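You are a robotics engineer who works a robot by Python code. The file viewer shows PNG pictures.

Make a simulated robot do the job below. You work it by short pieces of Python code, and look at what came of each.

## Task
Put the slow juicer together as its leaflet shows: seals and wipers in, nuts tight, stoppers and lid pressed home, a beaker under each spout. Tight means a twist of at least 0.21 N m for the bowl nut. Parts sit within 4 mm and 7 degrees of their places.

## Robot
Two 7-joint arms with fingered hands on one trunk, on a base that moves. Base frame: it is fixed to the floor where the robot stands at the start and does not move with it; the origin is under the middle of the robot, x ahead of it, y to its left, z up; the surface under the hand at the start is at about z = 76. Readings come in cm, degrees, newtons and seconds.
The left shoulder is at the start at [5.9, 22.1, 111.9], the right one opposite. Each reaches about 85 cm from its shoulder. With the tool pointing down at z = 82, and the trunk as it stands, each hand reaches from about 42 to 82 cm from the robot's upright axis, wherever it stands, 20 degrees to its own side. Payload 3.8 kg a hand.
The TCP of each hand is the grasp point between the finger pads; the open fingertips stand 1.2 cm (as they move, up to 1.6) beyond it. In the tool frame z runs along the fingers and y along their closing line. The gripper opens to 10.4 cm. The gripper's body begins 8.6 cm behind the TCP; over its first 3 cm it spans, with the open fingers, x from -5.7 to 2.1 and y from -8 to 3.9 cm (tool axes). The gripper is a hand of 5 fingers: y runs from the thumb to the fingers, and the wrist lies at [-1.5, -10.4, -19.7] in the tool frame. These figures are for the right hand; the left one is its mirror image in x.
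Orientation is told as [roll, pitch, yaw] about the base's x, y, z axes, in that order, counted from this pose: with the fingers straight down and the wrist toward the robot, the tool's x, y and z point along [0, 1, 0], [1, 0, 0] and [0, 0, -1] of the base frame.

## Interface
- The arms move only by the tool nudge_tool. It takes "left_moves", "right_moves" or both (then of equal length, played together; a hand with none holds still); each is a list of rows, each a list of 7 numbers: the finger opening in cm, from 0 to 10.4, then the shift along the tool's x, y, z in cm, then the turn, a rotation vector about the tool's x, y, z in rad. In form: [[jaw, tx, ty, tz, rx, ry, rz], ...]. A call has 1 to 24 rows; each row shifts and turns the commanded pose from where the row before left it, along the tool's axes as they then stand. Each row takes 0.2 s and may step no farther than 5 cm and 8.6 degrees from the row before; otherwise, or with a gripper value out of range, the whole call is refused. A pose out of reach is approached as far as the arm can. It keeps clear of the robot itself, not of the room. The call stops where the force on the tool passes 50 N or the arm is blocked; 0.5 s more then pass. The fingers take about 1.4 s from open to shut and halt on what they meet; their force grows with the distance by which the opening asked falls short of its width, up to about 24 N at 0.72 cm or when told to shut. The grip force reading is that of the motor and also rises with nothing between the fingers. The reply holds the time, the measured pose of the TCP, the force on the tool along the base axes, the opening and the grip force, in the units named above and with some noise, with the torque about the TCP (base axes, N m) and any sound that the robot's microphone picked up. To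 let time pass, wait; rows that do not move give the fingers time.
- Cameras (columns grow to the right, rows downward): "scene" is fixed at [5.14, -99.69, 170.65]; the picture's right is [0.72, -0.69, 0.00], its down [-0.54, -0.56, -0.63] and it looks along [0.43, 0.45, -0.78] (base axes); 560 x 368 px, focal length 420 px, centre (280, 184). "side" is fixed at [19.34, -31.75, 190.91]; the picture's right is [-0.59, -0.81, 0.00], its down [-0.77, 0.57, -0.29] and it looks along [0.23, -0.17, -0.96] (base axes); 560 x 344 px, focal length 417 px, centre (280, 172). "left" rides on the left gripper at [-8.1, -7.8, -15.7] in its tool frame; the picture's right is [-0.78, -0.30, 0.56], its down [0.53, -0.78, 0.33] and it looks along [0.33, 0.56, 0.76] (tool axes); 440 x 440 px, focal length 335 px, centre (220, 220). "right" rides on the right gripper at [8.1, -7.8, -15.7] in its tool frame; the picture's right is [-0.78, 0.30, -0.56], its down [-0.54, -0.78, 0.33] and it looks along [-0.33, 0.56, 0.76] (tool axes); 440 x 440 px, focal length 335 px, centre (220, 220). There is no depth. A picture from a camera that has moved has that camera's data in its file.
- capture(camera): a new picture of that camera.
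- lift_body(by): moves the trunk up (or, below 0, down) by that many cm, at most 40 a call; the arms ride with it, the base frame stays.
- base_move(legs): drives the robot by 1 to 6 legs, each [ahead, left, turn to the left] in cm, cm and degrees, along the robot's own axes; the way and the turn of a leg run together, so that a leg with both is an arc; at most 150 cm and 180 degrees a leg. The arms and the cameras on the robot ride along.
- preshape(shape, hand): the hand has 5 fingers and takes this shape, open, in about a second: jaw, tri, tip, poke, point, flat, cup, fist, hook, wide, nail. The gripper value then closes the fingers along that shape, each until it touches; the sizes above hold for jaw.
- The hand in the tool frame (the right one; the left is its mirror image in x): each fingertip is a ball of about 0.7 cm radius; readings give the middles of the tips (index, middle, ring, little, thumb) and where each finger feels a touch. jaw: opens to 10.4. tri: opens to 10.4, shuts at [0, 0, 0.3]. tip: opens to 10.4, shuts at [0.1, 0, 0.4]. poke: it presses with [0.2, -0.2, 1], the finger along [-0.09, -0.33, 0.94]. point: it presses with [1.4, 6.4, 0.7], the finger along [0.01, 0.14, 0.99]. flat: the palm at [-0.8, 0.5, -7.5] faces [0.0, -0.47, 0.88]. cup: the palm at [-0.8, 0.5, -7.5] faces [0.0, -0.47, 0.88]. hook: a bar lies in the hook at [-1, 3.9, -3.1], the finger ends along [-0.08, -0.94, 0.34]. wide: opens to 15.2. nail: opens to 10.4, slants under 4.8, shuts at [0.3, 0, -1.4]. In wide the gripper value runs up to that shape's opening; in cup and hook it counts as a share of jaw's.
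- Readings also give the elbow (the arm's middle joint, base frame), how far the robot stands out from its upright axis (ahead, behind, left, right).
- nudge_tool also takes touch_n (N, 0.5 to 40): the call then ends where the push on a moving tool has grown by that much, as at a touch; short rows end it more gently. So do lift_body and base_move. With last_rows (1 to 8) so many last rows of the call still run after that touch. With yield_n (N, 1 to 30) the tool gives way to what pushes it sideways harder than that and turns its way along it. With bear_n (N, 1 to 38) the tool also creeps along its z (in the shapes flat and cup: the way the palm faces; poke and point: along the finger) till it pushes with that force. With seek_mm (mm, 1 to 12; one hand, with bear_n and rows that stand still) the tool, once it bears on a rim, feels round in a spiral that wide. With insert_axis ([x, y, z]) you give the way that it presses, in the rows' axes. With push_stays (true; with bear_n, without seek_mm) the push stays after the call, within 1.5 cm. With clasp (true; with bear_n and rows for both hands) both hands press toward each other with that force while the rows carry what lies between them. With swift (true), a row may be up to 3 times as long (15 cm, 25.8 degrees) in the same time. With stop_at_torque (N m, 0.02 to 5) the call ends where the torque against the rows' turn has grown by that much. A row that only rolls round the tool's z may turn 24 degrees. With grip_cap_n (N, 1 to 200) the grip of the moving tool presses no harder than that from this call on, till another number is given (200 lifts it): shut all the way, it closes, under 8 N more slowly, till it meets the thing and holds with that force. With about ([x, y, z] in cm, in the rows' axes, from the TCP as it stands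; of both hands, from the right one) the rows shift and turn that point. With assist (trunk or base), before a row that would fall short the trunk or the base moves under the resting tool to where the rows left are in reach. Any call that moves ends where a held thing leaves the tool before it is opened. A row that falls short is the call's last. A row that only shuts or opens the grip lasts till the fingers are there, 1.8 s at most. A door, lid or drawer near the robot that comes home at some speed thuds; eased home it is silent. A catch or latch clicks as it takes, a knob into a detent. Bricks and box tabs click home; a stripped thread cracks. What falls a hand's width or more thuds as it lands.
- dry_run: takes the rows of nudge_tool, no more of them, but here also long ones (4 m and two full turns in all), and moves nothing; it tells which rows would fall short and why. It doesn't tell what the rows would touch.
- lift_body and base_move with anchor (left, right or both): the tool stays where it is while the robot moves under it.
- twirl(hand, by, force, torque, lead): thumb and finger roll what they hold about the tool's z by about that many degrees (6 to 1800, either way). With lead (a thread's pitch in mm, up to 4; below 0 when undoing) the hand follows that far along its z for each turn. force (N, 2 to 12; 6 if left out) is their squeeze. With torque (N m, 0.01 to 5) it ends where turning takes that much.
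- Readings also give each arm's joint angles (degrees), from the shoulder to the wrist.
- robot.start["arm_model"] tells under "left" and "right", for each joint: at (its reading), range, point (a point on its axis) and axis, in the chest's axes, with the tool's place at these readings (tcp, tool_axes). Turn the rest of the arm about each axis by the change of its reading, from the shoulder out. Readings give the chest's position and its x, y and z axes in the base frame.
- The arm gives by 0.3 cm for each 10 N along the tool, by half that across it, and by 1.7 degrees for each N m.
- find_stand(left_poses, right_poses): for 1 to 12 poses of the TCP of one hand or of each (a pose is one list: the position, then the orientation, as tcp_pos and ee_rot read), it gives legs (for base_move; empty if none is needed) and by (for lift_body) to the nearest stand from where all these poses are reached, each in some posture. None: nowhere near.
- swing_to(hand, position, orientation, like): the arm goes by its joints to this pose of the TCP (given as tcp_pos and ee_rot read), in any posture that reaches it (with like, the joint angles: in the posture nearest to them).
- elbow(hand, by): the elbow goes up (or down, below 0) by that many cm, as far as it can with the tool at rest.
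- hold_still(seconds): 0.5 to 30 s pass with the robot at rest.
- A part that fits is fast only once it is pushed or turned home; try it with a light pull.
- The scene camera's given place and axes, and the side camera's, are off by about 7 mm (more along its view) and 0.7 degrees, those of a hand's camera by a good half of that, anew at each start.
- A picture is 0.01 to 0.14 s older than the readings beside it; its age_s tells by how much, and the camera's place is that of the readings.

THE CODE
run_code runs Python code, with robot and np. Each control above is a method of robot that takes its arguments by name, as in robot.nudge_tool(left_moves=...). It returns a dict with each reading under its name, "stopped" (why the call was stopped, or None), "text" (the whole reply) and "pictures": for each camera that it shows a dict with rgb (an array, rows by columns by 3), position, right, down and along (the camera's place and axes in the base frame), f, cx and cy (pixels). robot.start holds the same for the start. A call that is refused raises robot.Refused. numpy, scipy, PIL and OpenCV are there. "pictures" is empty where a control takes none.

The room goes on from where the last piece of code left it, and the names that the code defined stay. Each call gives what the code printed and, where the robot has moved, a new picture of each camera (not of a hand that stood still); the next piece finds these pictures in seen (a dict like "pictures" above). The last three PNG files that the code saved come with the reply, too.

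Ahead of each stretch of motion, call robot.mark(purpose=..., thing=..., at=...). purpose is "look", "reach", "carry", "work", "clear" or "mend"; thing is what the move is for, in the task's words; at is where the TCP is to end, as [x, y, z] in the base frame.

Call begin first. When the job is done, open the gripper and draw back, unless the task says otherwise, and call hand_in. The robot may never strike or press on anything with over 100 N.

Request:
begin()

```text
The code runs in /workdir/runs/start0.
t: 0.0
left_tcp_pos: [48.79, -2.43, 106.53]
left_ee_rot: [-0.1, 0.0, 0.1]
left_wrist_force: [0.3, -0.2, 0.7]
left_ft_torque: [-0.02, -0.03, -0.03]
left_opening: 10.38
left_finger_force: 0.0
left_shape: jaw
left_fingertips: [[-0.56, 5.84, 0.28], [1.09, 5.89, 0.45], [2.76, 6.04, 0.01], [4.33, 5.64, -1.83], [-0.05, -5.95, 0.12]]
left_joint angles: [89.5, 13.4, -55.6, 105.6, 46.3, -115.2, 67.4]
left_elbow: [34.85, 26.61, 108.24]
right_tcp_pos: [35.53, -47.83, 106.93]
right_ee_rot: [0.0, 0.0, 0.0]
right_wrist_force: [0.1, 1.0, 0.3]
right_ft_torque: [0.01, 0.02, 0.0]
right_opening: 10.35
right_finger_force: 0.1
right_shape: jaw
right_fingertips: [[0.64, 5.81, 0.32], [-1.1, 5.87, 0.42], [-2.88, 5.89, 0.0], [-4.21, 5.74, -1.89], [0.07, -5.89, 0.18]]
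right_joint angles: [7.8, 59.2, 55.6, 119.7, 74.5, -111.4, 3.6]
right_elbow: [6.99, -48.23, 99.06]
trunk travel left (down, up): [-20.0, 25.6]
robot x, y, heading: [-0.21, 0.22, -0.2]
stands out: [56.5, 32.1, 32.9, 54.5]
chest position: [2.05, 0.04, 112.61]
chest axes: [[0.9851, 0.0, -0.1721], [0.0, 1.0, 0.0001], [0.1721, -0.0001, 0.9851]]
at 0 s; pictures: scene, right, left, side
```

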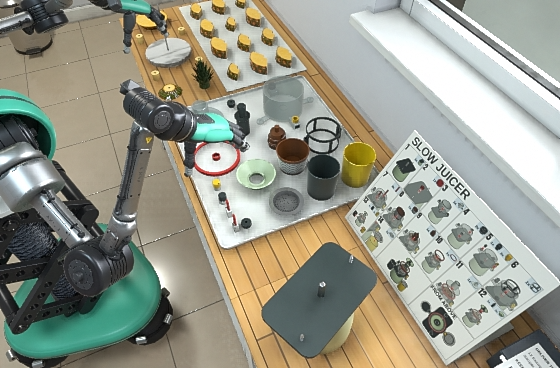

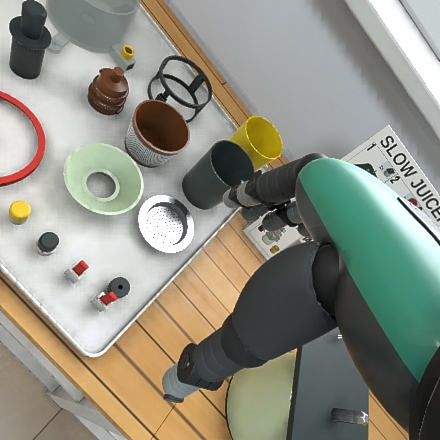

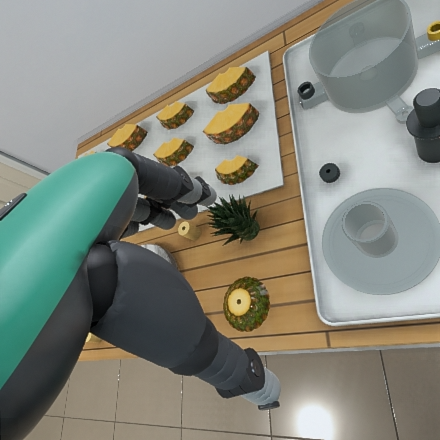

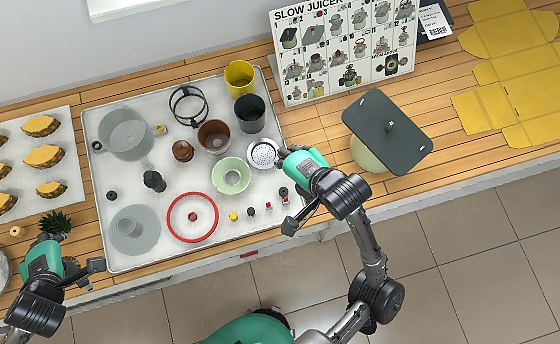

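```python
from PIL import Image
import numpy as np, os
print(os.getcwd())
print(robot.start.keys())
P=robot.start['pictures']
for k,v in P.items():
    print(k,{a:(b if a!='rgb' else b.shape) for a,b in v.items()})
    Image.fromarray(v['rgb']).save(f'start_{k}.png')
def crop(img,box,s,name):
    im=Image.fromarray(img).crop(box)
    im=im.resize((int(im.width*s),int(im.height*s)),Image.LANCZOS)
    im.save(name)
crop(P['scene']['rgb'],(335,120,560,368),5,'a.png')
crop(P['side']['rgb'],(260,0,430,115),7,'b.png')
crop(P['side']['rgb'],(70,50,310,280),5,'c.png')
print(robot.start['arm_model'])
```

```text
/workdir/runs/start0
dict_keys(['stopped', 'text', 't', 'left_tcp_pos', 'left_ee_rot', 'left_wrist_force', 'left_ft_torque', 'left_opening', 'left_finger_force', 'left_shape', 'left_fingertips', 'left_joint angles', 'left_elbow', 'right_tcp_pos', 'right_ee_rot', 'right_wrist_force', 'right_ft_torque', 'right_opening', 'right_finger_force', 'right_shape', 'right_fingertips', 'right_joint angles', 'right_elbow', 'trunk travel left (down, up)', 'robot x, y, heading', 'stands out', 'chest position', 'chest axes', 'pictures', 'arm_model'])
scene {'position': array([  5.14, -99.69, 170.65]), 'right': array([ 0.7202, -0.6938,  0.    ]), 'down': array([-0.5409, -0.5615, -0.6263]), 'along': array([ 0.4345,  0.451 , -0.7796]), 'f': 420.2, 'cx': 280.0, 'cy': 184.0, 'age_s': 0.02, 'rgb': (368, 560, 3)}
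right {'position': array([ 27.63, -39.79, 122.48]), 'right': array([ 0.2966, -0.776 ,  0.5567]), 'down': array([-0.776 , -0.5356, -0.3332]), 'along': array([ 0.5567, -0.3332, -0.761 ]), 'f': 334.7, 'cx': 220.0, 'cy': 220.0, 'age_s': 0.043, 'rgb': (440, 440, 3)}
left {'position': array([ 41.12, -10.43, 122.07]), 'right': array([-0.2966, -0.776 , -0.5567]), 'down': array([-0.7757,  0.5358, -0.3336]), 'along': array([ 0.5571,  0.3329, -0.7608]), 'f': 334.7, 'cx': 220.0, 'cy': 220.0, 'age_s': 0.039, 'rgb': (440, 440, 3)}
side {'position': array([ 19.34, -31.75, 190.91]), 'right': array([-0.5899, -0.8075,  0.    ]), 'down': array([-0.7739,  0.5653, -0.2854]), 'along': array([ 0.2304, -0.1683, -0.9584]), 'f': 416.8, 'cx': 280.0, 'cy': 172.0, 'age_s': 0.028, 'rgb': (344, 560, 3)}
{'left': {'at': [89.45, 13.44, -55.59, 105.64, 46.34, -115.17, 67.36], 'range': [[-66.0, 170.0], [-23.0, 147.0], [-147.0, 147.0], [2.0, 144.0], [-164.0, 164.0], [-115.0, 115.0], [-172.0, 172.0]], 'point': [[3.97, 15.22, 0.02], [3.97, 22.12, 0.02], [12.49, 24.16, -0.06], [32.95, 26.54, 1.42], [35.12, 17.79, 7.57], [33.51, -0.84, 19.72], [37.52, -0.84, 15.96]], 'axis': [[0.0, -1.0, 0.0001], [0.0093, 0.0001, 1.0], [-0.9726, -0.2324, 0.0091], [0.1237, -0.5498, -0.8261], [0.0725, 0.8353, -0.545], [-0.6305, -0.3851, -0.6739], [-0.7302, 0.0, 0.6832]], 'slides': [False, False, False, False, False, False, False], 'tcp': [47.19, -2.34, 2.09], 'tool_axes': [[-0.0001, 1.0, -0.0001], [0.9851, 0.0001, 0.172], [0.172, -0.0001, -0.9851]]}, 'right': {'at': [7.78, 59.19, 55.61, 119.66, 74.48, -111.39, 3.56], 'range': [[-66.0, 170.0], [-23.0, 147.0], [-147.0, 147.0], [2.0, 144.0], [-164.0, 164.0], [-115.0, 115.0], [-172.0, 172.0]], 'point': [[3.97, -15.19, 0.02], [3.97, -22.1, 0.02], [4.58, -29.62, -4.42], [7.37, -48.43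, -12.49], [12.09, -50.65, -2.91], [20.31, -49.36, 17.78], [24.32, -49.36, 14.02]], 'axis': [[0.0, -1.0, 0.0001], [-0.9908, 0.0, -0.1356], [0.0695, -0.8589, -0.5074], [-0.8834, -0.2892, 0.3687], [0.3684, 0.0578, 0.9279], [0.0428, -0.9981, 0.0452], [0.7303, 0.0004, -0.6831]], 'slides': [False, False, False, False, False, False, False], 'tcp': [33.99, -47.85, 0.15], 'tool_axes': [[-0.0004, 1.0, 0.0001], [0.9851, 0.0004, 0.1722], [0.1722, 0.0002, -0.9851]]}}
at 0 s; pictures: a.png, b.png, c.png
```

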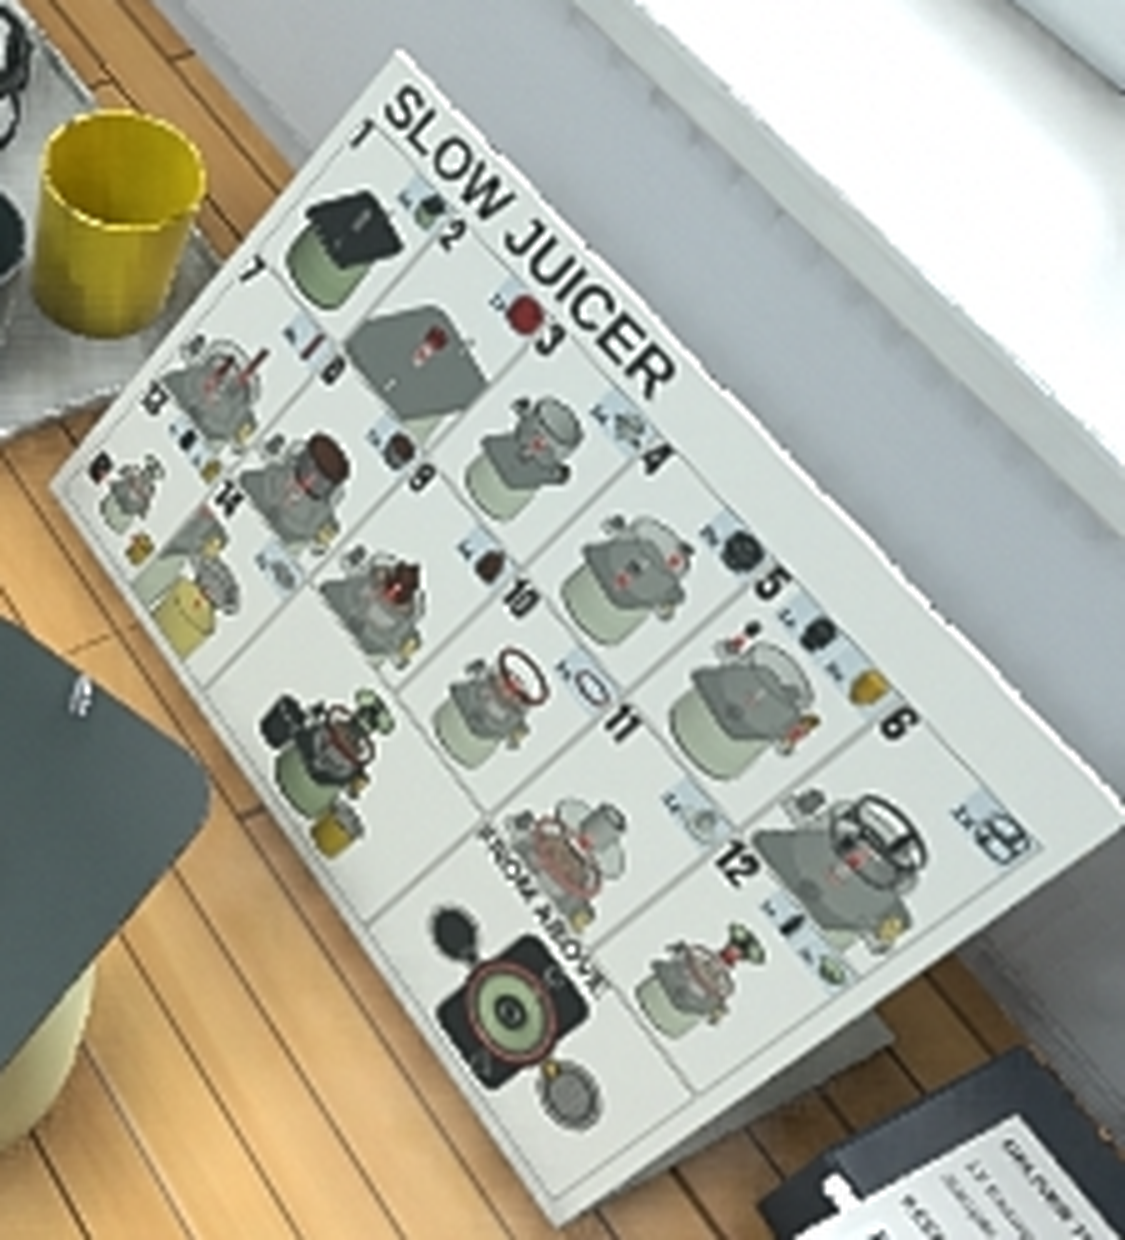

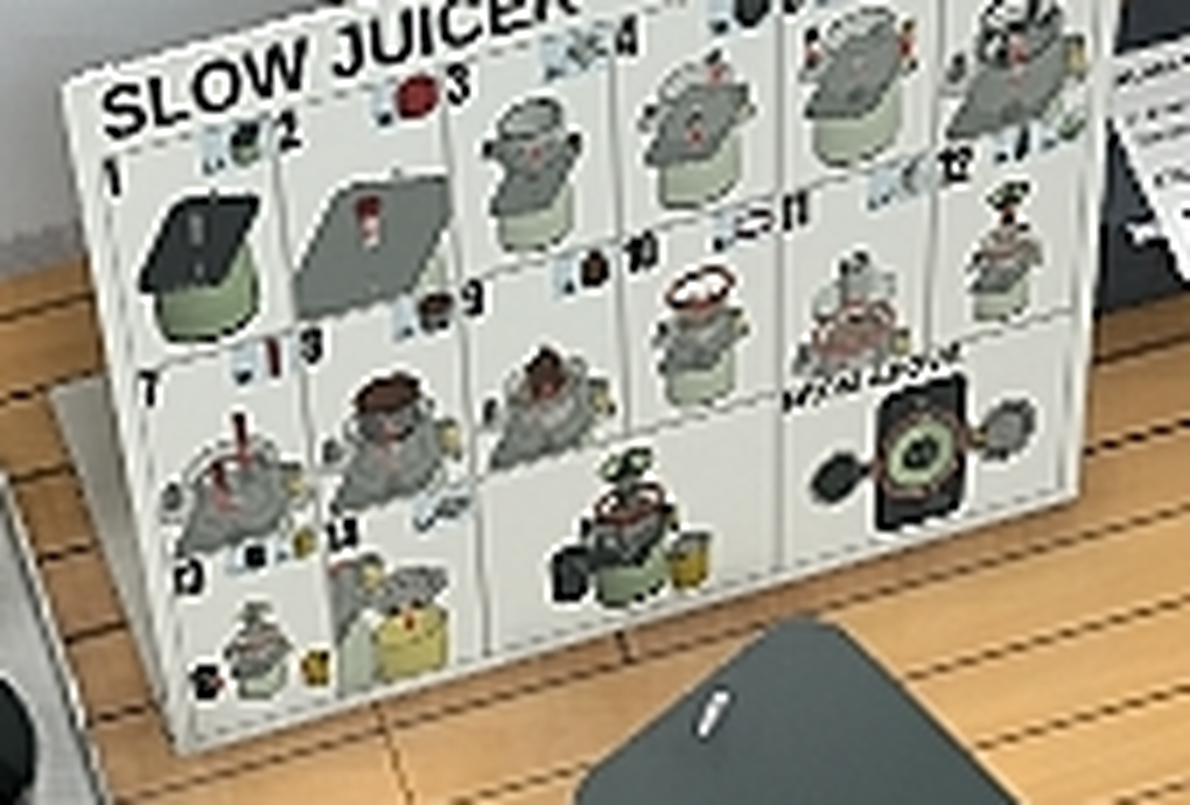

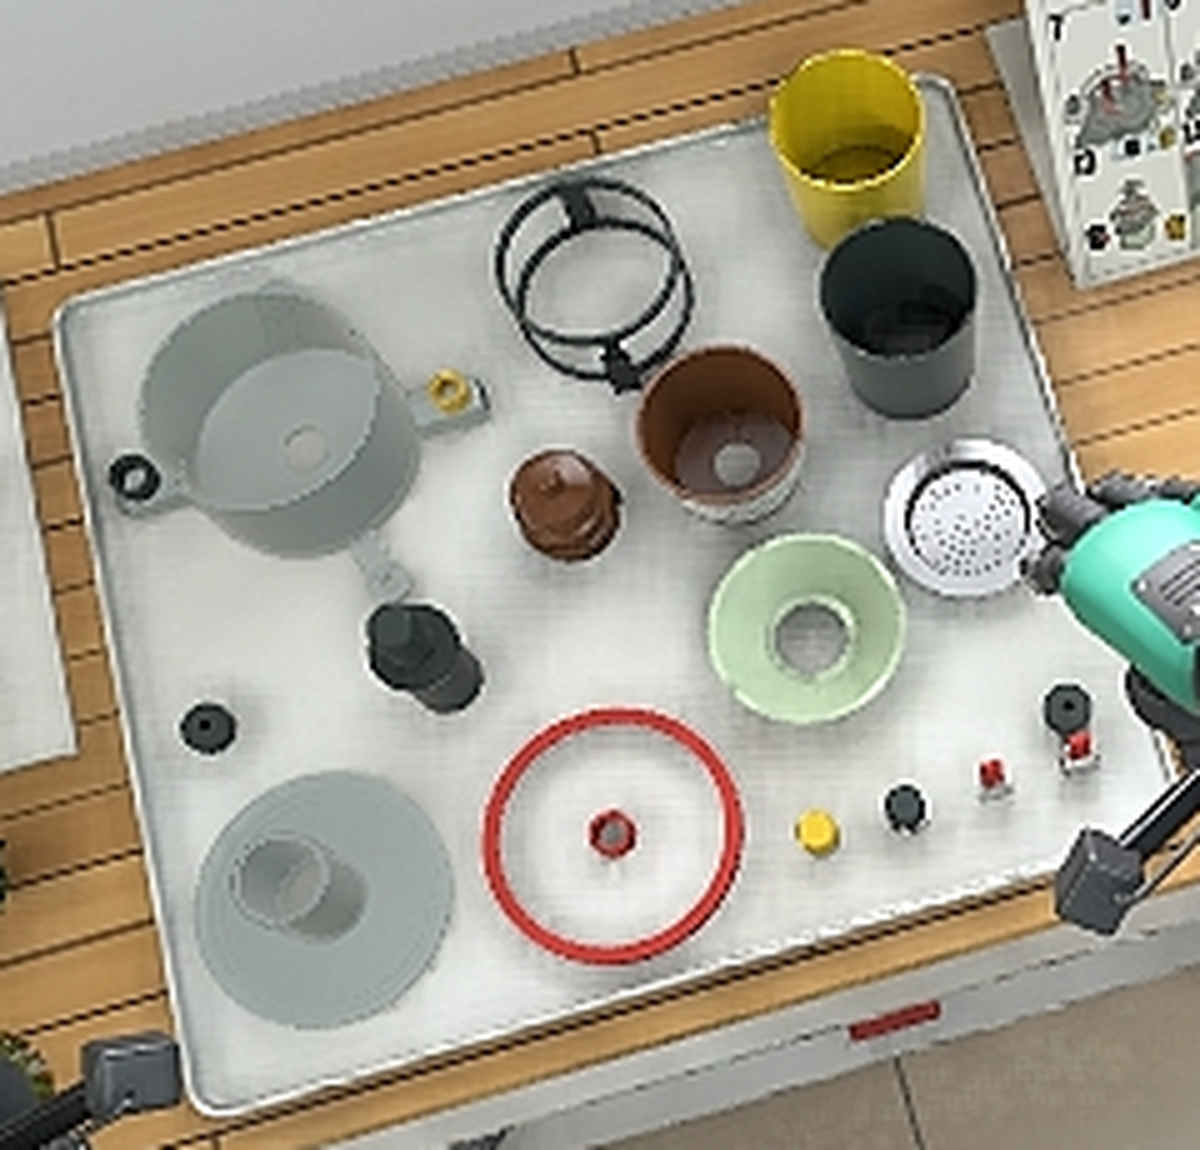

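```python
import cv2, time
def cap(cam,n=1):
    acc=[]
    for i in range(n):
        r=robot.capture(camera=cam)
        p=r['pictures'][cam]
        acc.append(p['rgb'].astype(np.float32))
    p=dict(p); p['rgb']=np.clip(np.mean(acc,0)+0.5,0,255).astype(np.uint8); p['all']=acc
    return p
S0={c:cap(c,6) for c in ['scene','side','right','left']}
for c in S0:
    a=S0[c]['all']; print(c,np.std(a,0).mean())
    Image.fromarray(S0[c]['rgb']).save(f's0_{c}.png')
src=np.float32([[335+400/5,120+48/5],[335+1128/5,120+818/5],[335+556/5,120+1226/5],[335+50/5,120+486/5]])-0.5
dst=np.float32([[0,0],[1500,0],[1500,1050],[0,1050]])
H=cv2.getPerspectiveTransform(src,dst)
Image.fromarray(cv2.warpPerspective(S0['scene']['rgb'],H,(1500,1050),flags=cv2.INTER_LANCZOS4)).save('a.png')
crop(S0['right']['rgb'],(0,0,300,370),4,'b.png')
crop(S0['left']['rgb'],(270,0,440,340),4,'c.png')
```

```text
scene 0.68991584
side 0.67602104
right 4.824881
left 4.543869
at 0 s; pictures: a.png, b.png, c.png
```

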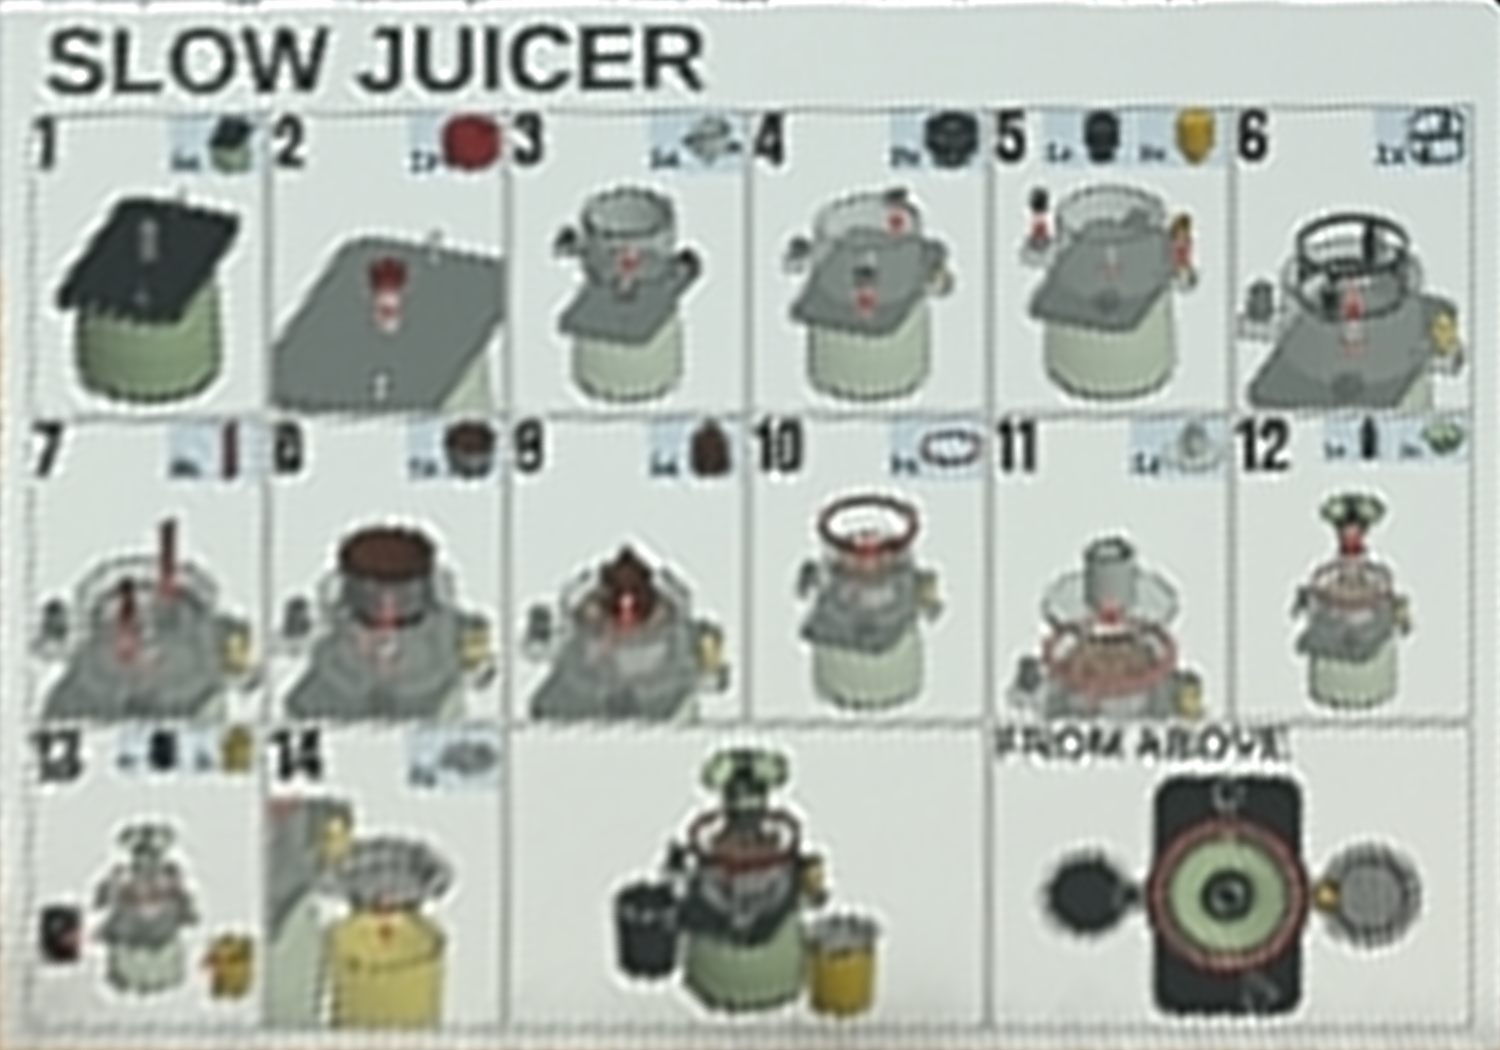

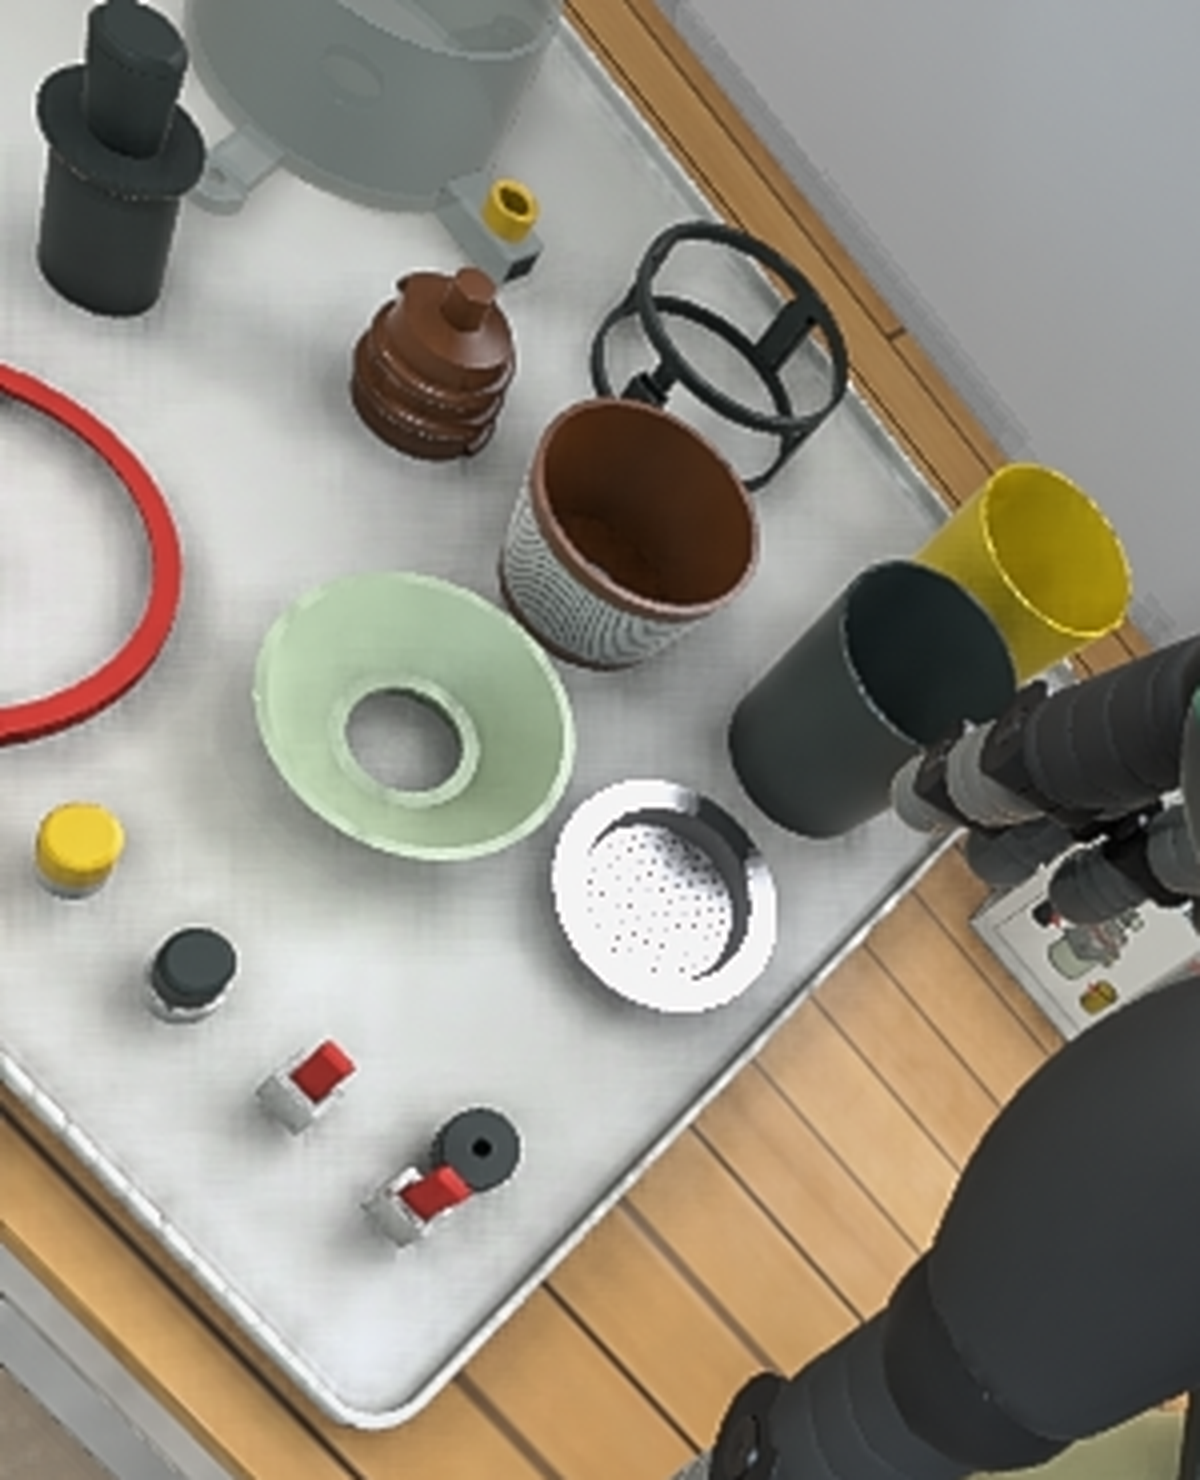

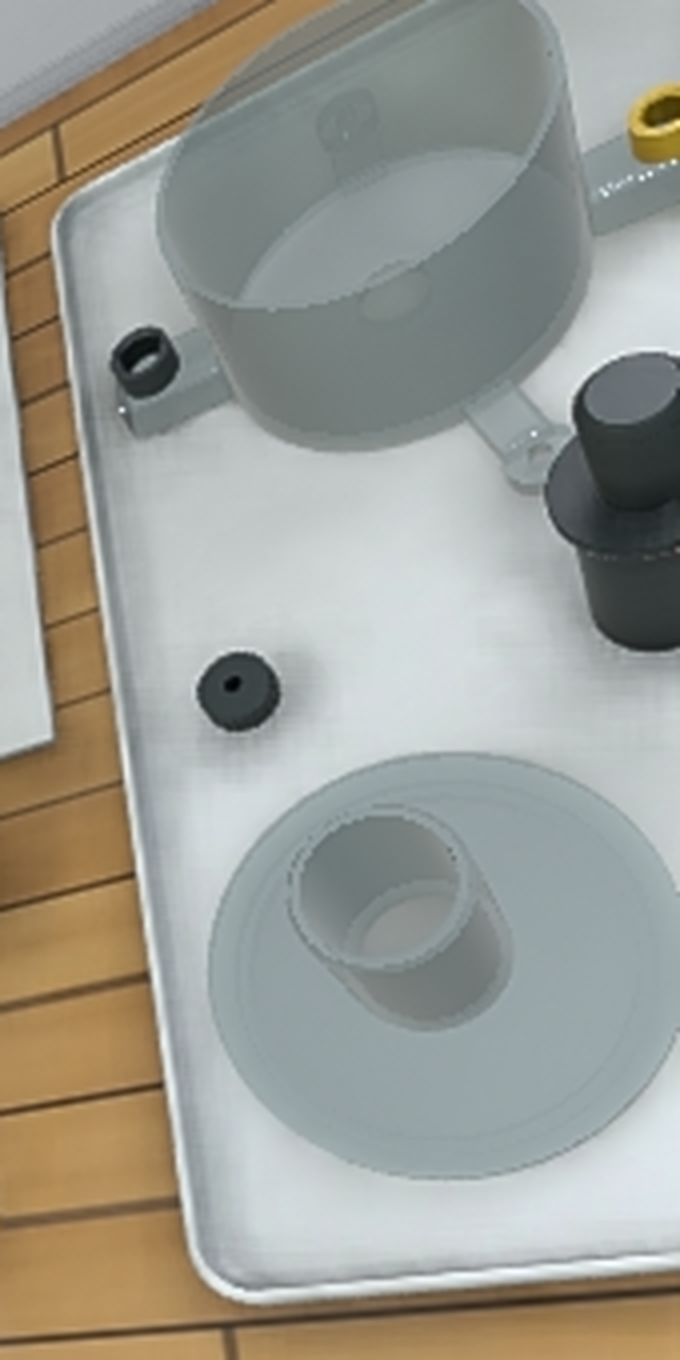

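```python
crop(S0['scene']['rgb'],(175,65,390,260),6,'a.png')
crop(S0['scene']['rgb'],(245,230,395,368),8,'b.png')
crop(S0['side']['rgb'],(325,75,450,190),9,'c.png')
```

```text
at 0 s; pictures: a.png, b.png, c.png
```

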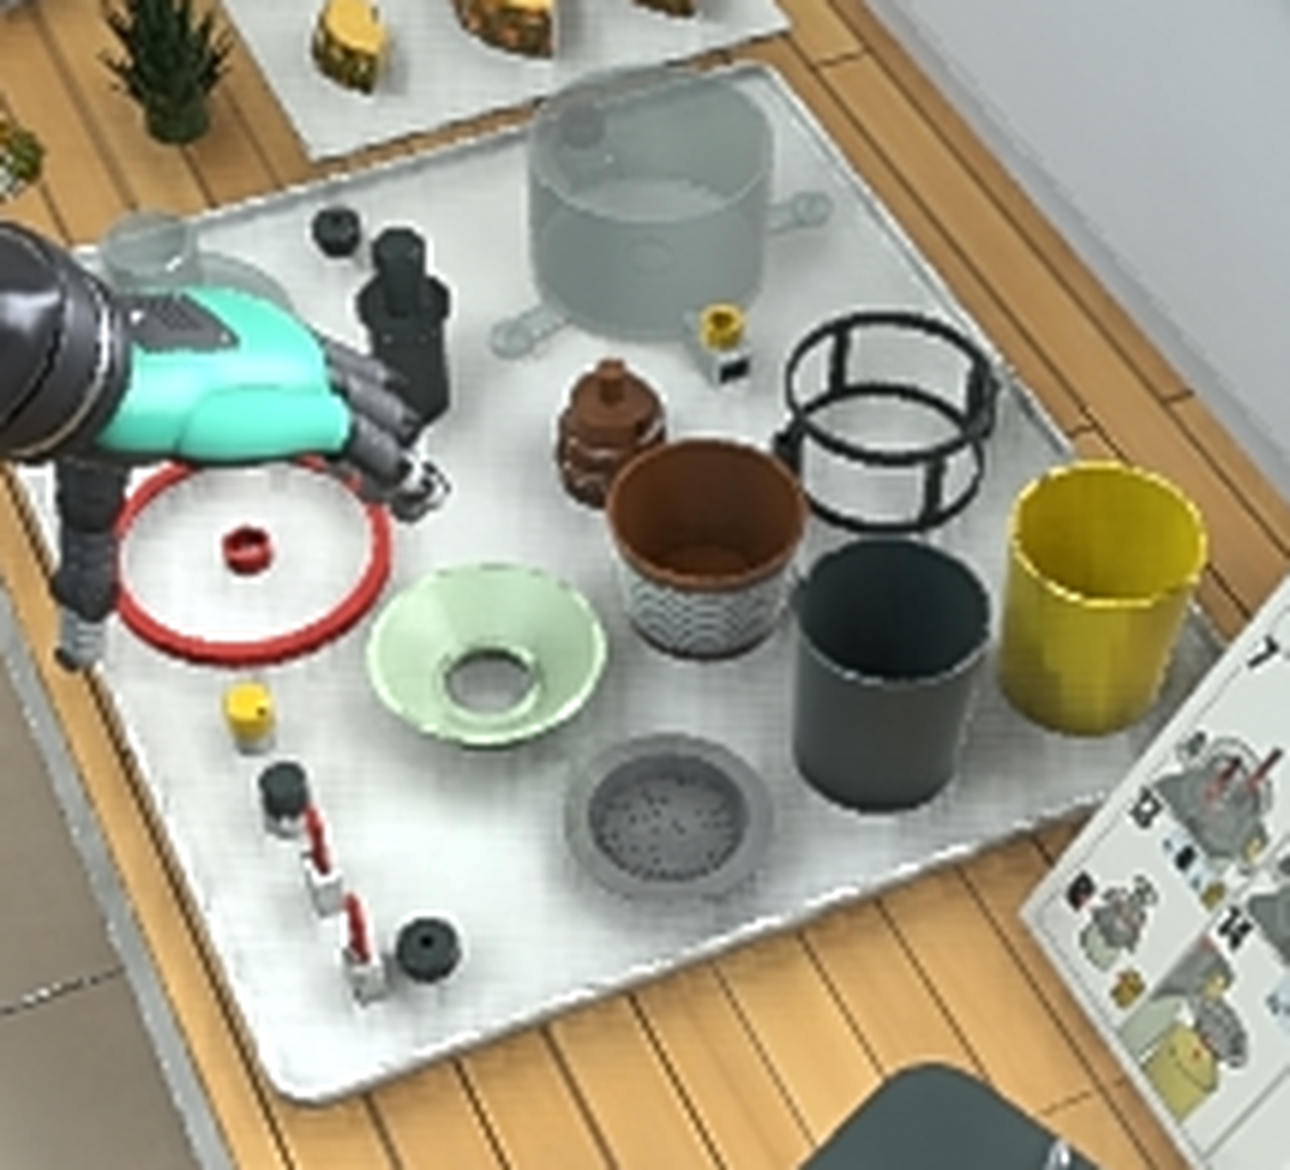

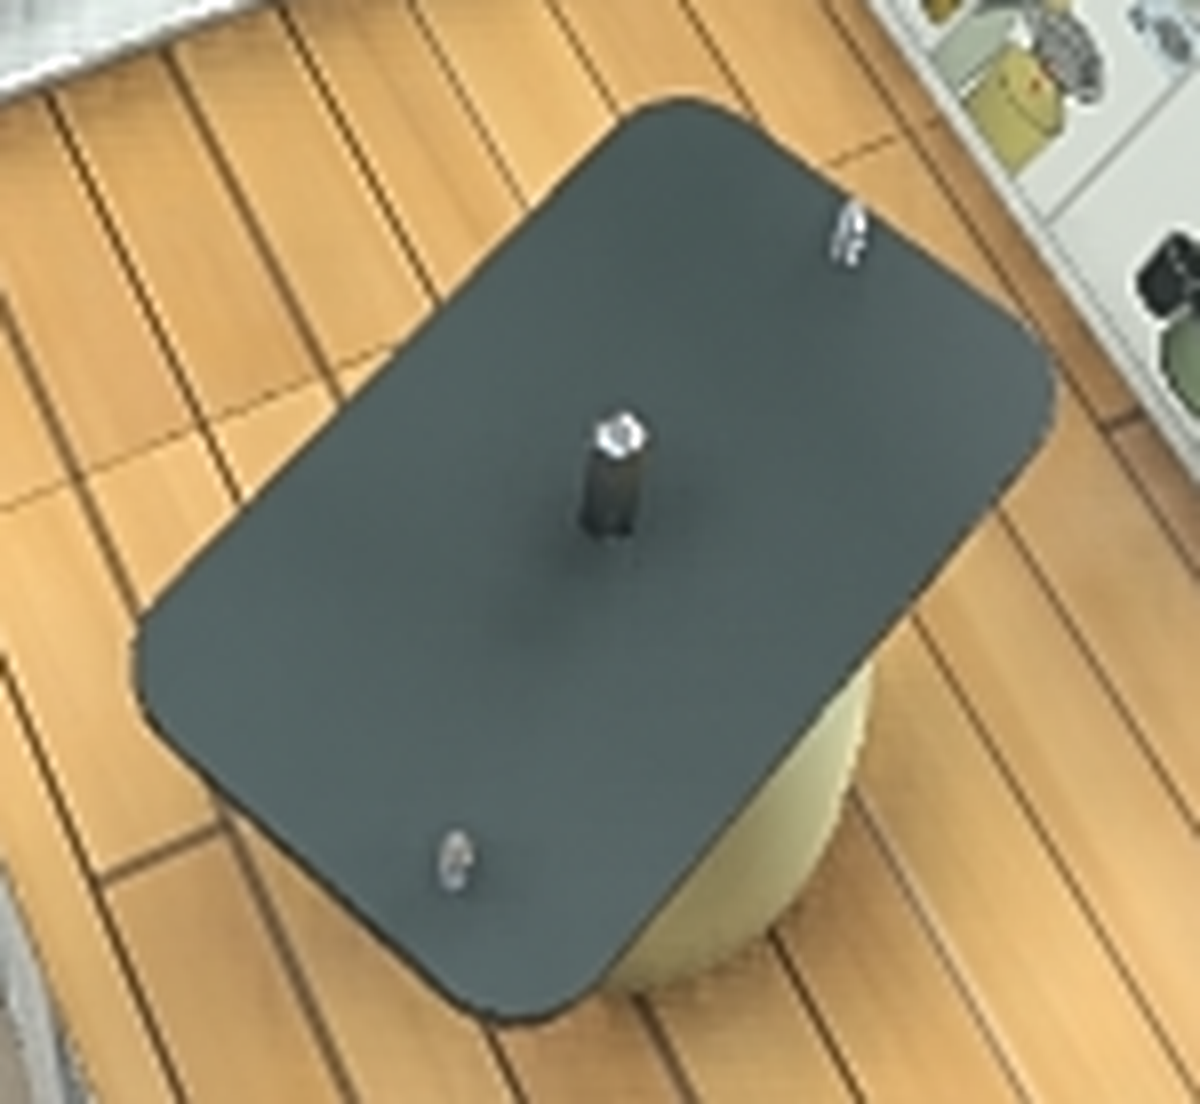

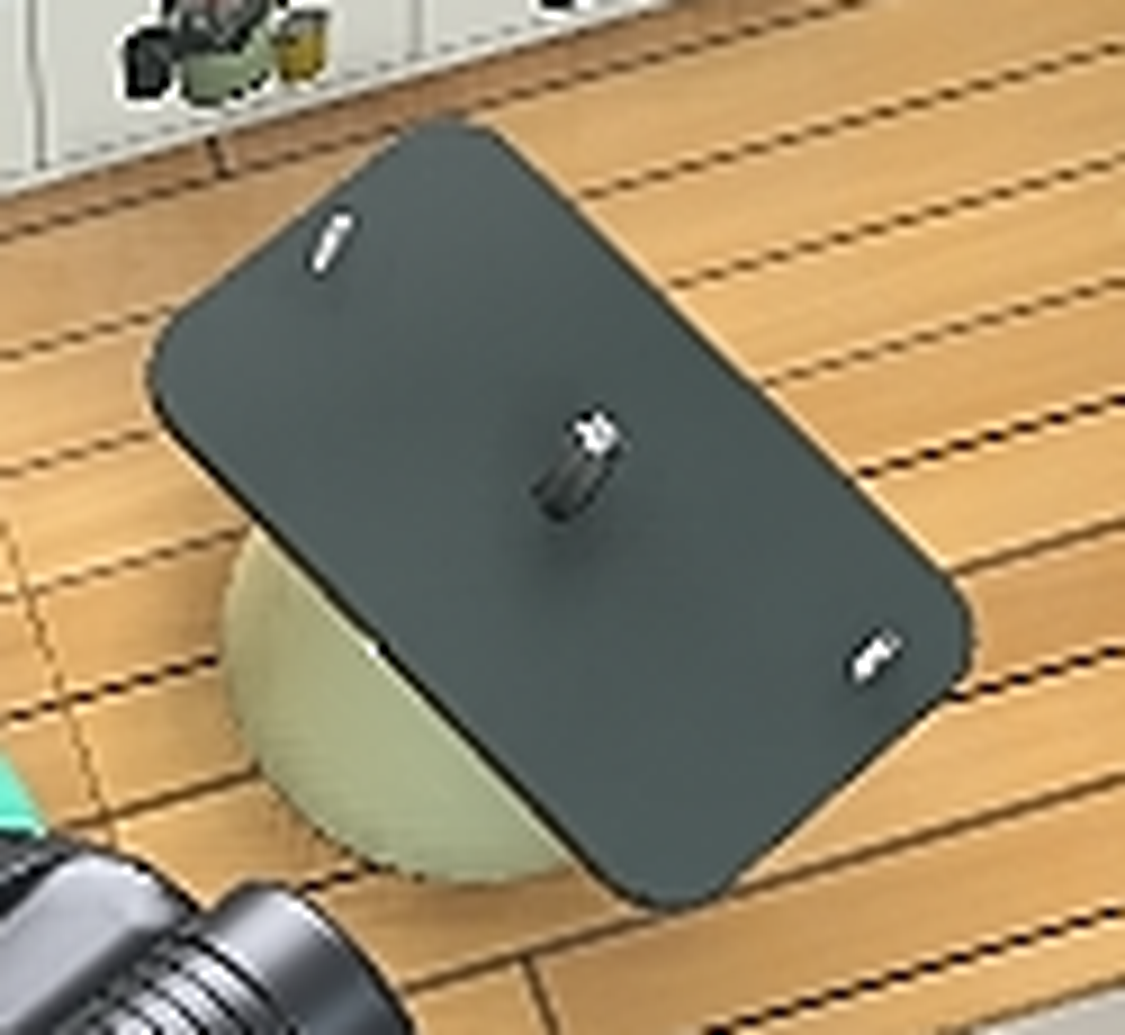

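```python
from scipy.spatial.transform import Rotation as Rot
from scipy.optimize import least_squares
np.set_printoptions(precision=2,suppress=True,linewidth=160)
def camR(p): 
    M=np.array([p['right'],p['down'],p['along']]).T
    u,s,vt=np.linalg.svd(M); return u@vt
CORR={c:np.zeros(6) for c in ['scene','side','right','left']}
def campose(p,name,corr=None):
    c=CORR[name] if corr is None else corr
    R=camR(p)
    return np.array(p['position'])+R@c[:3], R@Rot.from_rotvec(np.radians(c[3:6])).as_matrix()
def proj(p,name,X,corr=None):
    t,R=campose(p,name,corr); q=(np.asarray(X,float)-t)@R
    return np.stack([p['cx']+p['f']*q[...,0]/q[...,2],p['cy']+p['f']*q[...,1]/q[...,2]],-1)
def ray(p,name,uv):
    t,R=campose(p,name); d=R@np.array([(uv[0]-p['cx'])/p['f'],(uv[1]-p['cy'])/p['f'],1]); return t,d/np.linalg.norm(d)
def onz(p,name,uv,z):
    t,d=ray(p,name,uv); return t+d*(z-t[2])/d[2]
def tri(obs):
    A=np.zeros((3,3));b=np.zeros(3)
    for p,n,uv in obs:
        t,d=ray(p,n,uv); M=np.eye(3)-np.outer(d,d); A+=M;b+=M@t
    return np.linalg.solve(A,b)
sc=lambda x,y:(175+x/6,65+y/6); sd=lambda x,y:(70+x/5,50+y/5); rt=lambda x,y:(x/4,y/4); lf=lambda x,y:(270+x/4,y/4)
sc2=lambda x,y:(245+x/8,230+y/8); sd2=lambda x,y:(325+x/9,75+y/9)
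OB={
'ycollar':dict(scene=sc(722,320),side=sd(449,387),right=rt(514,201)),
'kcollar':dict(side=sd(133,477),left=lf(143,351)),
'nutA':dict(scene=sc(337,219),side=sd(205,724),left=lf(233,684)),
'nutB':dict(scene=sc(427,941),side=sd(1068,705),right=rt(481,1148)),
'pusher':dict(scene=sc(399,244),side=sd(396,623),left=lf(635,388)),
'auger':dict(scene=sc(612,368),side=sd(555,478),right=rt(475,287)),
'ystop':dict(scene=sc(248,702),side=sd(816,830),right=rt(82,838)),
'kstop':dict(scene=sc(283,780),side=sd(904,803),right=rt(197,960)),
'seal':dict(scene=sc(247,541),side=sd(612,831)),
'wip1':dict(scene=sc(311,815),side=sd(992,768),right=rt(336,1056)),
'wip2':dict(scene=sc(351,905),side=sd(1080,742),right=rt(455,1183)),
'bowlhole':dict(scene=sc(650,256),side=sd(306,449),right=rt(351,76),left=lf(394,291)),
'earN':dict(scene=sc(513,338),side=sd(391,579),right=rt(218,178),left=lf(538,458)),
'earF':dict(scene=sc(811,208),left=lf(345,120)),
'shaft':dict(scene=sc2(621,433),side=sd2(597,430)),
'shaft0':dict(scene=sc2(606,520),side=sd2(556,497)),
'studF':dict(scene=sc2(856,212),side=sd2(342,222)),
'studF0':dict(scene=sc2(845,258),side=sd2(320,265)),
'studN':dict(scene=sc2(458,843),side=sd2(888,642)),
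'studN0':dict(scene=sc2(453,880),side=sd2(858,674)),
'chute':dict(scene=sc(149,247),side=sd(280,882),left=lf(381,887)),
'hopper':dict(scene=sc(487,655),side=sd(807,628),right=rt(413,714)),
'strainer':dict(scene=sc(706,513),side=sd(720,427),right=rt(646,506)),
'ybeak':dict(scene=sc(1107,533),side=sd(847,117),right=rt(1057,549)),
'kbeak':dict(scene=sc(894,611),side=sd(898,287)),
'sieve':dict(scene=sc(669,818),side=sd(966,519),right=rt(663,894)),
'cage':dict(scene=sc(888,387),side=sd(590,260),right=rt(742,327)),
}
names=list(OB); cams=list(CORR)
X0=np.array([tri([(S0[c],c,uv) for c,uv in OB[n].items()]) for n in names])
def res(x):
    C=x[:24].reshape(4,6); X=x[24:].reshape(-1,3); r=[]
    for i,n in enumerate(names):
        w=0.4 if n in('hopper','strainer','ybeak','kbeak','sieve','cage') else 1
        for c,uv in OB[n].items(): r+=list(w*(proj(S0[c],c,X[i],C[cams.index(c)])-uv)/0.5)
    for j,c in enumerate(cams):
        s=0.5 if c in('scene','side') else 0.27
        r+=list(C[j]/s)
    return np.array(r)
o=least_squares(res,np.r_[np.zeros(24),X0.ravel()],loss='soft_l1')
for j,c in enumerate(cams): CORR[c]=o.x[:24].reshape(4,6)[j]; print(c,CORR[c])
PT={n:o.x[24:].reshape(-1,3)[i] for i,n in enumerate(names)}
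for n in names: print(n,PT[n],[ (c,np.round(proj(S0[c],c,PT[n])-uv,1).tolist()) for c,uv in OB[n].items()])
for uv in [(0,298),(230,240),(400,213),(560,170)]: pass
for nm,uv in dict(tray_nl=sd(200,1110),tray_fl=sd(57,305),tray_fr=sd(945,78),edge1=sd(330,1148),edge2=sd(1050,935),leafL=sd(1080,285),leafR=(413,71),wall1=sd(0,192),wall2=sd(780,0)).items(): print(nm,onz(S0['side'],'side',uv,76))
```

```text
scene [ 0.33 -0.06  0.72 -0.04 -0.02 -0.28]
side [-0.02 -0.03 -0.23  0.24  0.07  0.03]
right [ 0.11  0.13 -0.07 -0.03  0.28  0.2 ]
left [-0.05  0.09  0.06 -0.13 -0.03  0.1 ]
ycollar [ 77.66 -31.6   79.93] [('scene', [-0.0, 0.0]), ('side', [-0.1, 0.1]), ('right', [0.1, 0.0])]
kcollar [ 83.07 -14.38  80.72] [('side', [0.0, 0.0]), ('left', [-0.0, -0.0])]
nutA [ 69.12 -10.07  78.39] [('scene', [-0.1, 0.3]), ('side', [-0.0, 0.2]), ('left', [-0.1, -0.2])]
nutB [ 41.68 -49.46  78.08] [('scene', [-0.0, 0.1]), ('side', [0.0, 0.4]), ('right', [0.1, -0.1])]
pusher [ 64.02 -22.44  87.46] [('scene', [0.2, 0.0]), ('side', [-0.2, 0.2]), ('left', [0.1, -0.0])]
auger [ 67.55 -33.39  84.23] [('scene', [-1.2, 0.2]), ('side', [-0.7, -0.2]), ('right', [0.2, 0.1])]
ystop [ 43.99 -34.19  79.01] [('scene', [0.0, 0.1]), ('side', [0.3, 0.1]), ('right', [-0.0, -0.2])]
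kstop [ 42.38 -38.83  79.  ] [('scene', [0.1, -0.1]), ('side', [0.0, 0.3]), ('right', [0.0, -0.0])]
seal [ 50.92 -25.07  77.72] [('scene', [-0.0, 0.0]), ('side', [-0.0, -0.0])]
wip1 [ 40.6  -43.5   82.58] [('scene', [-0.0, -0.1]), ('side', [-0.2, -0.3]), ('right', [-0.0, 0.2])]
wip2 [ 38.95 -48.27  82.52] [('scene', [0.2, -0.3]), ('side', [0.2, -0.5]), ('right', [-0.3, 0.1])]
bowlhole [ 80.75 -23.01  77.1 ] [('scene', [-0.0, -0.1]), ('side', [0.5, -0.4]), ('right', [0.3, -0.4]), ('left', [0.1, 0.9])]
earN [ 70.96 -22.63  76.94] [('scene', [0.2, -0.1]), ('side', [-0.2, 0.3]), ('right', [-0.6, 0.4]), ('left', [-0.1, -0.9])]
earF [ 90.19 -26.35  77.1 ] [('scene', [0.1, -0.1]), ('left', [0.1, 0.1])]
shaft [ 36.78 -79.43  94.09] [('scene', [0.2, -0.1]), ('side', [0.1, 0.3])]
shaft0 [ 36.76 -79.48  89.18] [('scene', [0.2, -0.1]), ('side', [0.1, 0.3])]
studF [ 46.68 -78.84  91.88] [('scene', [-0.1, 0.1]), ('side', [-0.0, -0.1])]
studF0 [ 46.83 -78.79  89.07] [('scene', [-0.3, 0.2]), ('side', [-0.1, -0.4])]
studN [ 27.49 -83.1   91.56] [('scene', [0.0, -0.0]), ('side', [0.0, 0.1])]
studN0 [ 27.49 -83.09  88.95] [('scene', [0.0, -0.0]), ('side', [0.0, 0.0])]
chute [ 57.12 -10.27  83.86] [('scene', [0.0, -0.3]), ('side', [0.4, -0.4]), ('left', [-0.1, 0.2])]
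hopper [ 53.65 -39.99  79.47] [('scene', [-0.2, 0.2]), ('side', [-0.5, 0.4]), ('right', [0.3, 0.0])]
strainer [ 65.31 -42.67  82.73] [('scene', [-0.2, 0.1]), ('side', [0.0, -0.4]), ('right', [-0.1, 0.0])]
ybeak [ 75.13 -58.48  86.28] [('scene', [-0.0, 0.4]), ('side', [0.2, 0.1]), ('right', [0.0, -0.4])]
kbeak [ 64.94 -54.8   86.06] [('scene', [-0.1, 0.0]), ('side', [-0.0, -0.1])]
sieve [ 54.38 -51.49  77.08] [('scene', [-0.3, 0.5]), ('side', [0.1, 0.1]), ('right', [0.1, -0.3])]
cage [ 78.72 -42.22  81.7 ] [('scene', [-0.1, 0.2]), ('side', [-0.4, 0.3]), ('right', [0.3, 0.0])]
tray_nl [51.67  1.14 76.  ]
tray_fl [ 98.26 -15.33  76.  ]
tray_fr [ 79.29 -67.59  76.  ]
edge1 [45.83 -3.49 76.  ]
edge2 [ 32.26 -41.31  76.  ]
leafL [ 62.89 -65.97  76.  ]
leafR [  49.43 -105.22   76.  ]
wall1 [107.07 -16.14  76.  ]
wall2 [ 90.02 -62.39  76.  ]
at 0 s; pictures: none, as the robot has not moved
```

```python
from scipy import ndimage as ndi
from scipy.optimize import minimize
def circ(c,r,n=72,a0=0,a1=360):
    a=np.radians(np.linspace(a0,a1,n)); return np.stack([c[0]+r*np.cos(a),c[1]+r*np.sin(a),np.full(n,c[2])],-1)
def view(p,name,ctr,half,size,curves=(),pts=(),gain=1.0,gamma=1.0,px=None):
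    # crop round 3D point ctr, +-half cm
    t,R=campose(p,name)
    if px is None:
        uv=proj(p,name,ctr); d=(np.asarray(ctr)-t)@R[:,2]; h=half*p['f']/d
    else: uv=np.array(px[:2],float); h=px[2]
    s=size/(2*h); o=uv-h
    M=np.array([[s,0,(0.5-o[0])*s-0.5],[0,s,(0.5-o[1])*s-0.5]])
    im=cv2.warpAffine(p['rgb'],M,(size,size),flags=cv2.INTER_CUBIC)
    im=np.ascontiguousarray(np.clip(255*(im/255.*gain)**gamma,0,255).astype(np.uint8))
    cols=[(255,0,255),(0,255,255),(0,255,0),(255,128,0),(0,0,255),(255,255,0)]
    for i,cv_ in enumerate(curves):
        q=(proj(p,name,cv_)-o)*s-0.5
        cv2.polylines(im,[np.round(q*16).astype(np.int32)],False,cols[i%6],1,cv2.LINE_AA,4)
    for i,X in enumerate(pts):
        q=(proj(p,name,X)-o)*s-0.5
        cv2.drawMarker(im,tuple(int(round(v)) for v in q),cols[i%6],cv2.MARKER_CROSS,9,1)
    view.last=(o,s)
    return im
def sheet(ims,name,cols=3):
    h,w=ims[0].shape[:2]; rows=(len(ims)+cols-1)//cols
    out=np.zeros((rows*h,min(cols,len(ims))*w,3),np.uint8)
    for i,im in enumerate(ims): out[i//cols*h:(i//cols+1)*h,i%cols*w:(i%cols+1)*w]=im
    Image.fromarray(out).save(name)
def sample(p,uv):
    im=p['rgb'].astype(np.float32)
    return np.stack([ndi.map_coordinates(im[...,k],[uv[...,1]-0.5,uv[...,0]-0.5],order=1,mode='nearest') for k in range(3)],-1)
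def fitcirc(views,c,r,d=0.1,fix=()):
    x0=np.array([*c,r],float)
    def f(x):
        x=x.copy()
        for k in fix: x[k]=x0[k]
        s=0
        for p,n in views:
            a=sample(p,proj(p,n,circ(x[:3],x[3]+d,180))); b=sample(p,proj(p,n,circ(x[:3],x[3]-d,180)))
            s+=np.sqrt(np.linalg.norm(a-b,axis=-1)+1).mean()
        return -s
    best=None
    for k in range(6):
        st=x0+(np.random.randn(4)*0.12 if k else 0)
        o=minimize(f,st,method='Nelder-Mead',options=dict(initial_simplex=np.vstack([st,st+0.15*np.eye(4)]),xatol=0.005,fatol=1e-3))
        if best is None or o.fun<best.fun: best=o
    x=best.x.copy()
    for k in fix: x[k]=x0[k]
    return x
V=lambda *a:[(S0[c],c) for c in a]
G={}
G['bowl_rim']=fitcirc(V('scene','side','left'),(80.75,-23,85),6.9)
G['ring']=fitcirc(V('scene','side'),(50.9,-25.1,77.3),7.3)
G['lid']=fitcirc(V('side','left'),(57.1,-10.3,77.5),7.4)
G['chute']=fitcirc(V('side','left','scene'),(57.1,-10.3,83.9),2.5)
G['hopper']=fitcirc(V('side','right','scene'),(53.65,-40,79.5),5.4)
G['strainer']=fitcirc(V('side','right','scene'),(65.3,-42.7,82.7),4.6)
G['ybeak']=fitcirc(V('side','right','scene'),(75.1,-58.5,86.3),4.3)
G['kbeak']=fitcirc(V('side','right','scene'),(64.9,-54.8,86.1),4.2)
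G['sieve']=fitcirc(V('side','right','scene'),(54.4,-51.5,77.3),4.6)
G['cage']=fitcirc(V('side','right','scene'),(78.7,-42.2,81.7),5.5)
for k,v in G.items(): print(k,v)
cv=[circ(v[:3],v[3]) for v in G.values()]
sheet([view(S0['side'],'side',(65,-33,78),36,1300,cv)],'a.png')
sheet([view(S0['scene'],'scene',(65,-36,78),30,1300,cv)],'b.png')
sheet([view(S0['right'],'right',None,0,1300,cv,px=(150,150,150))],'c.png')
```

```text
bowl_rim [ 80.68 -22.94  85.01   6.59]
ring [ 50.83 -24.99  77.25   7.17]
lid [ 57.14 -10.26  77.16   7.14]
chute [ 56.96 -10.12  84.22   2.24]
hopper [ 53.88 -40.01  79.48   5.36]
strainer [ 65.28 -42.8   83.13   4.42]
ybeak [ 75.36 -58.52  86.15   4.27]
kbeak [ 64.85 -54.77  86.29   4.24]
sieve [ 54.29 -51.62  77.51   4.84]
cage [ 78.73 -42.32  81.76   5.41]
at 0 s; pictures: a.png, b.png, c.png
```

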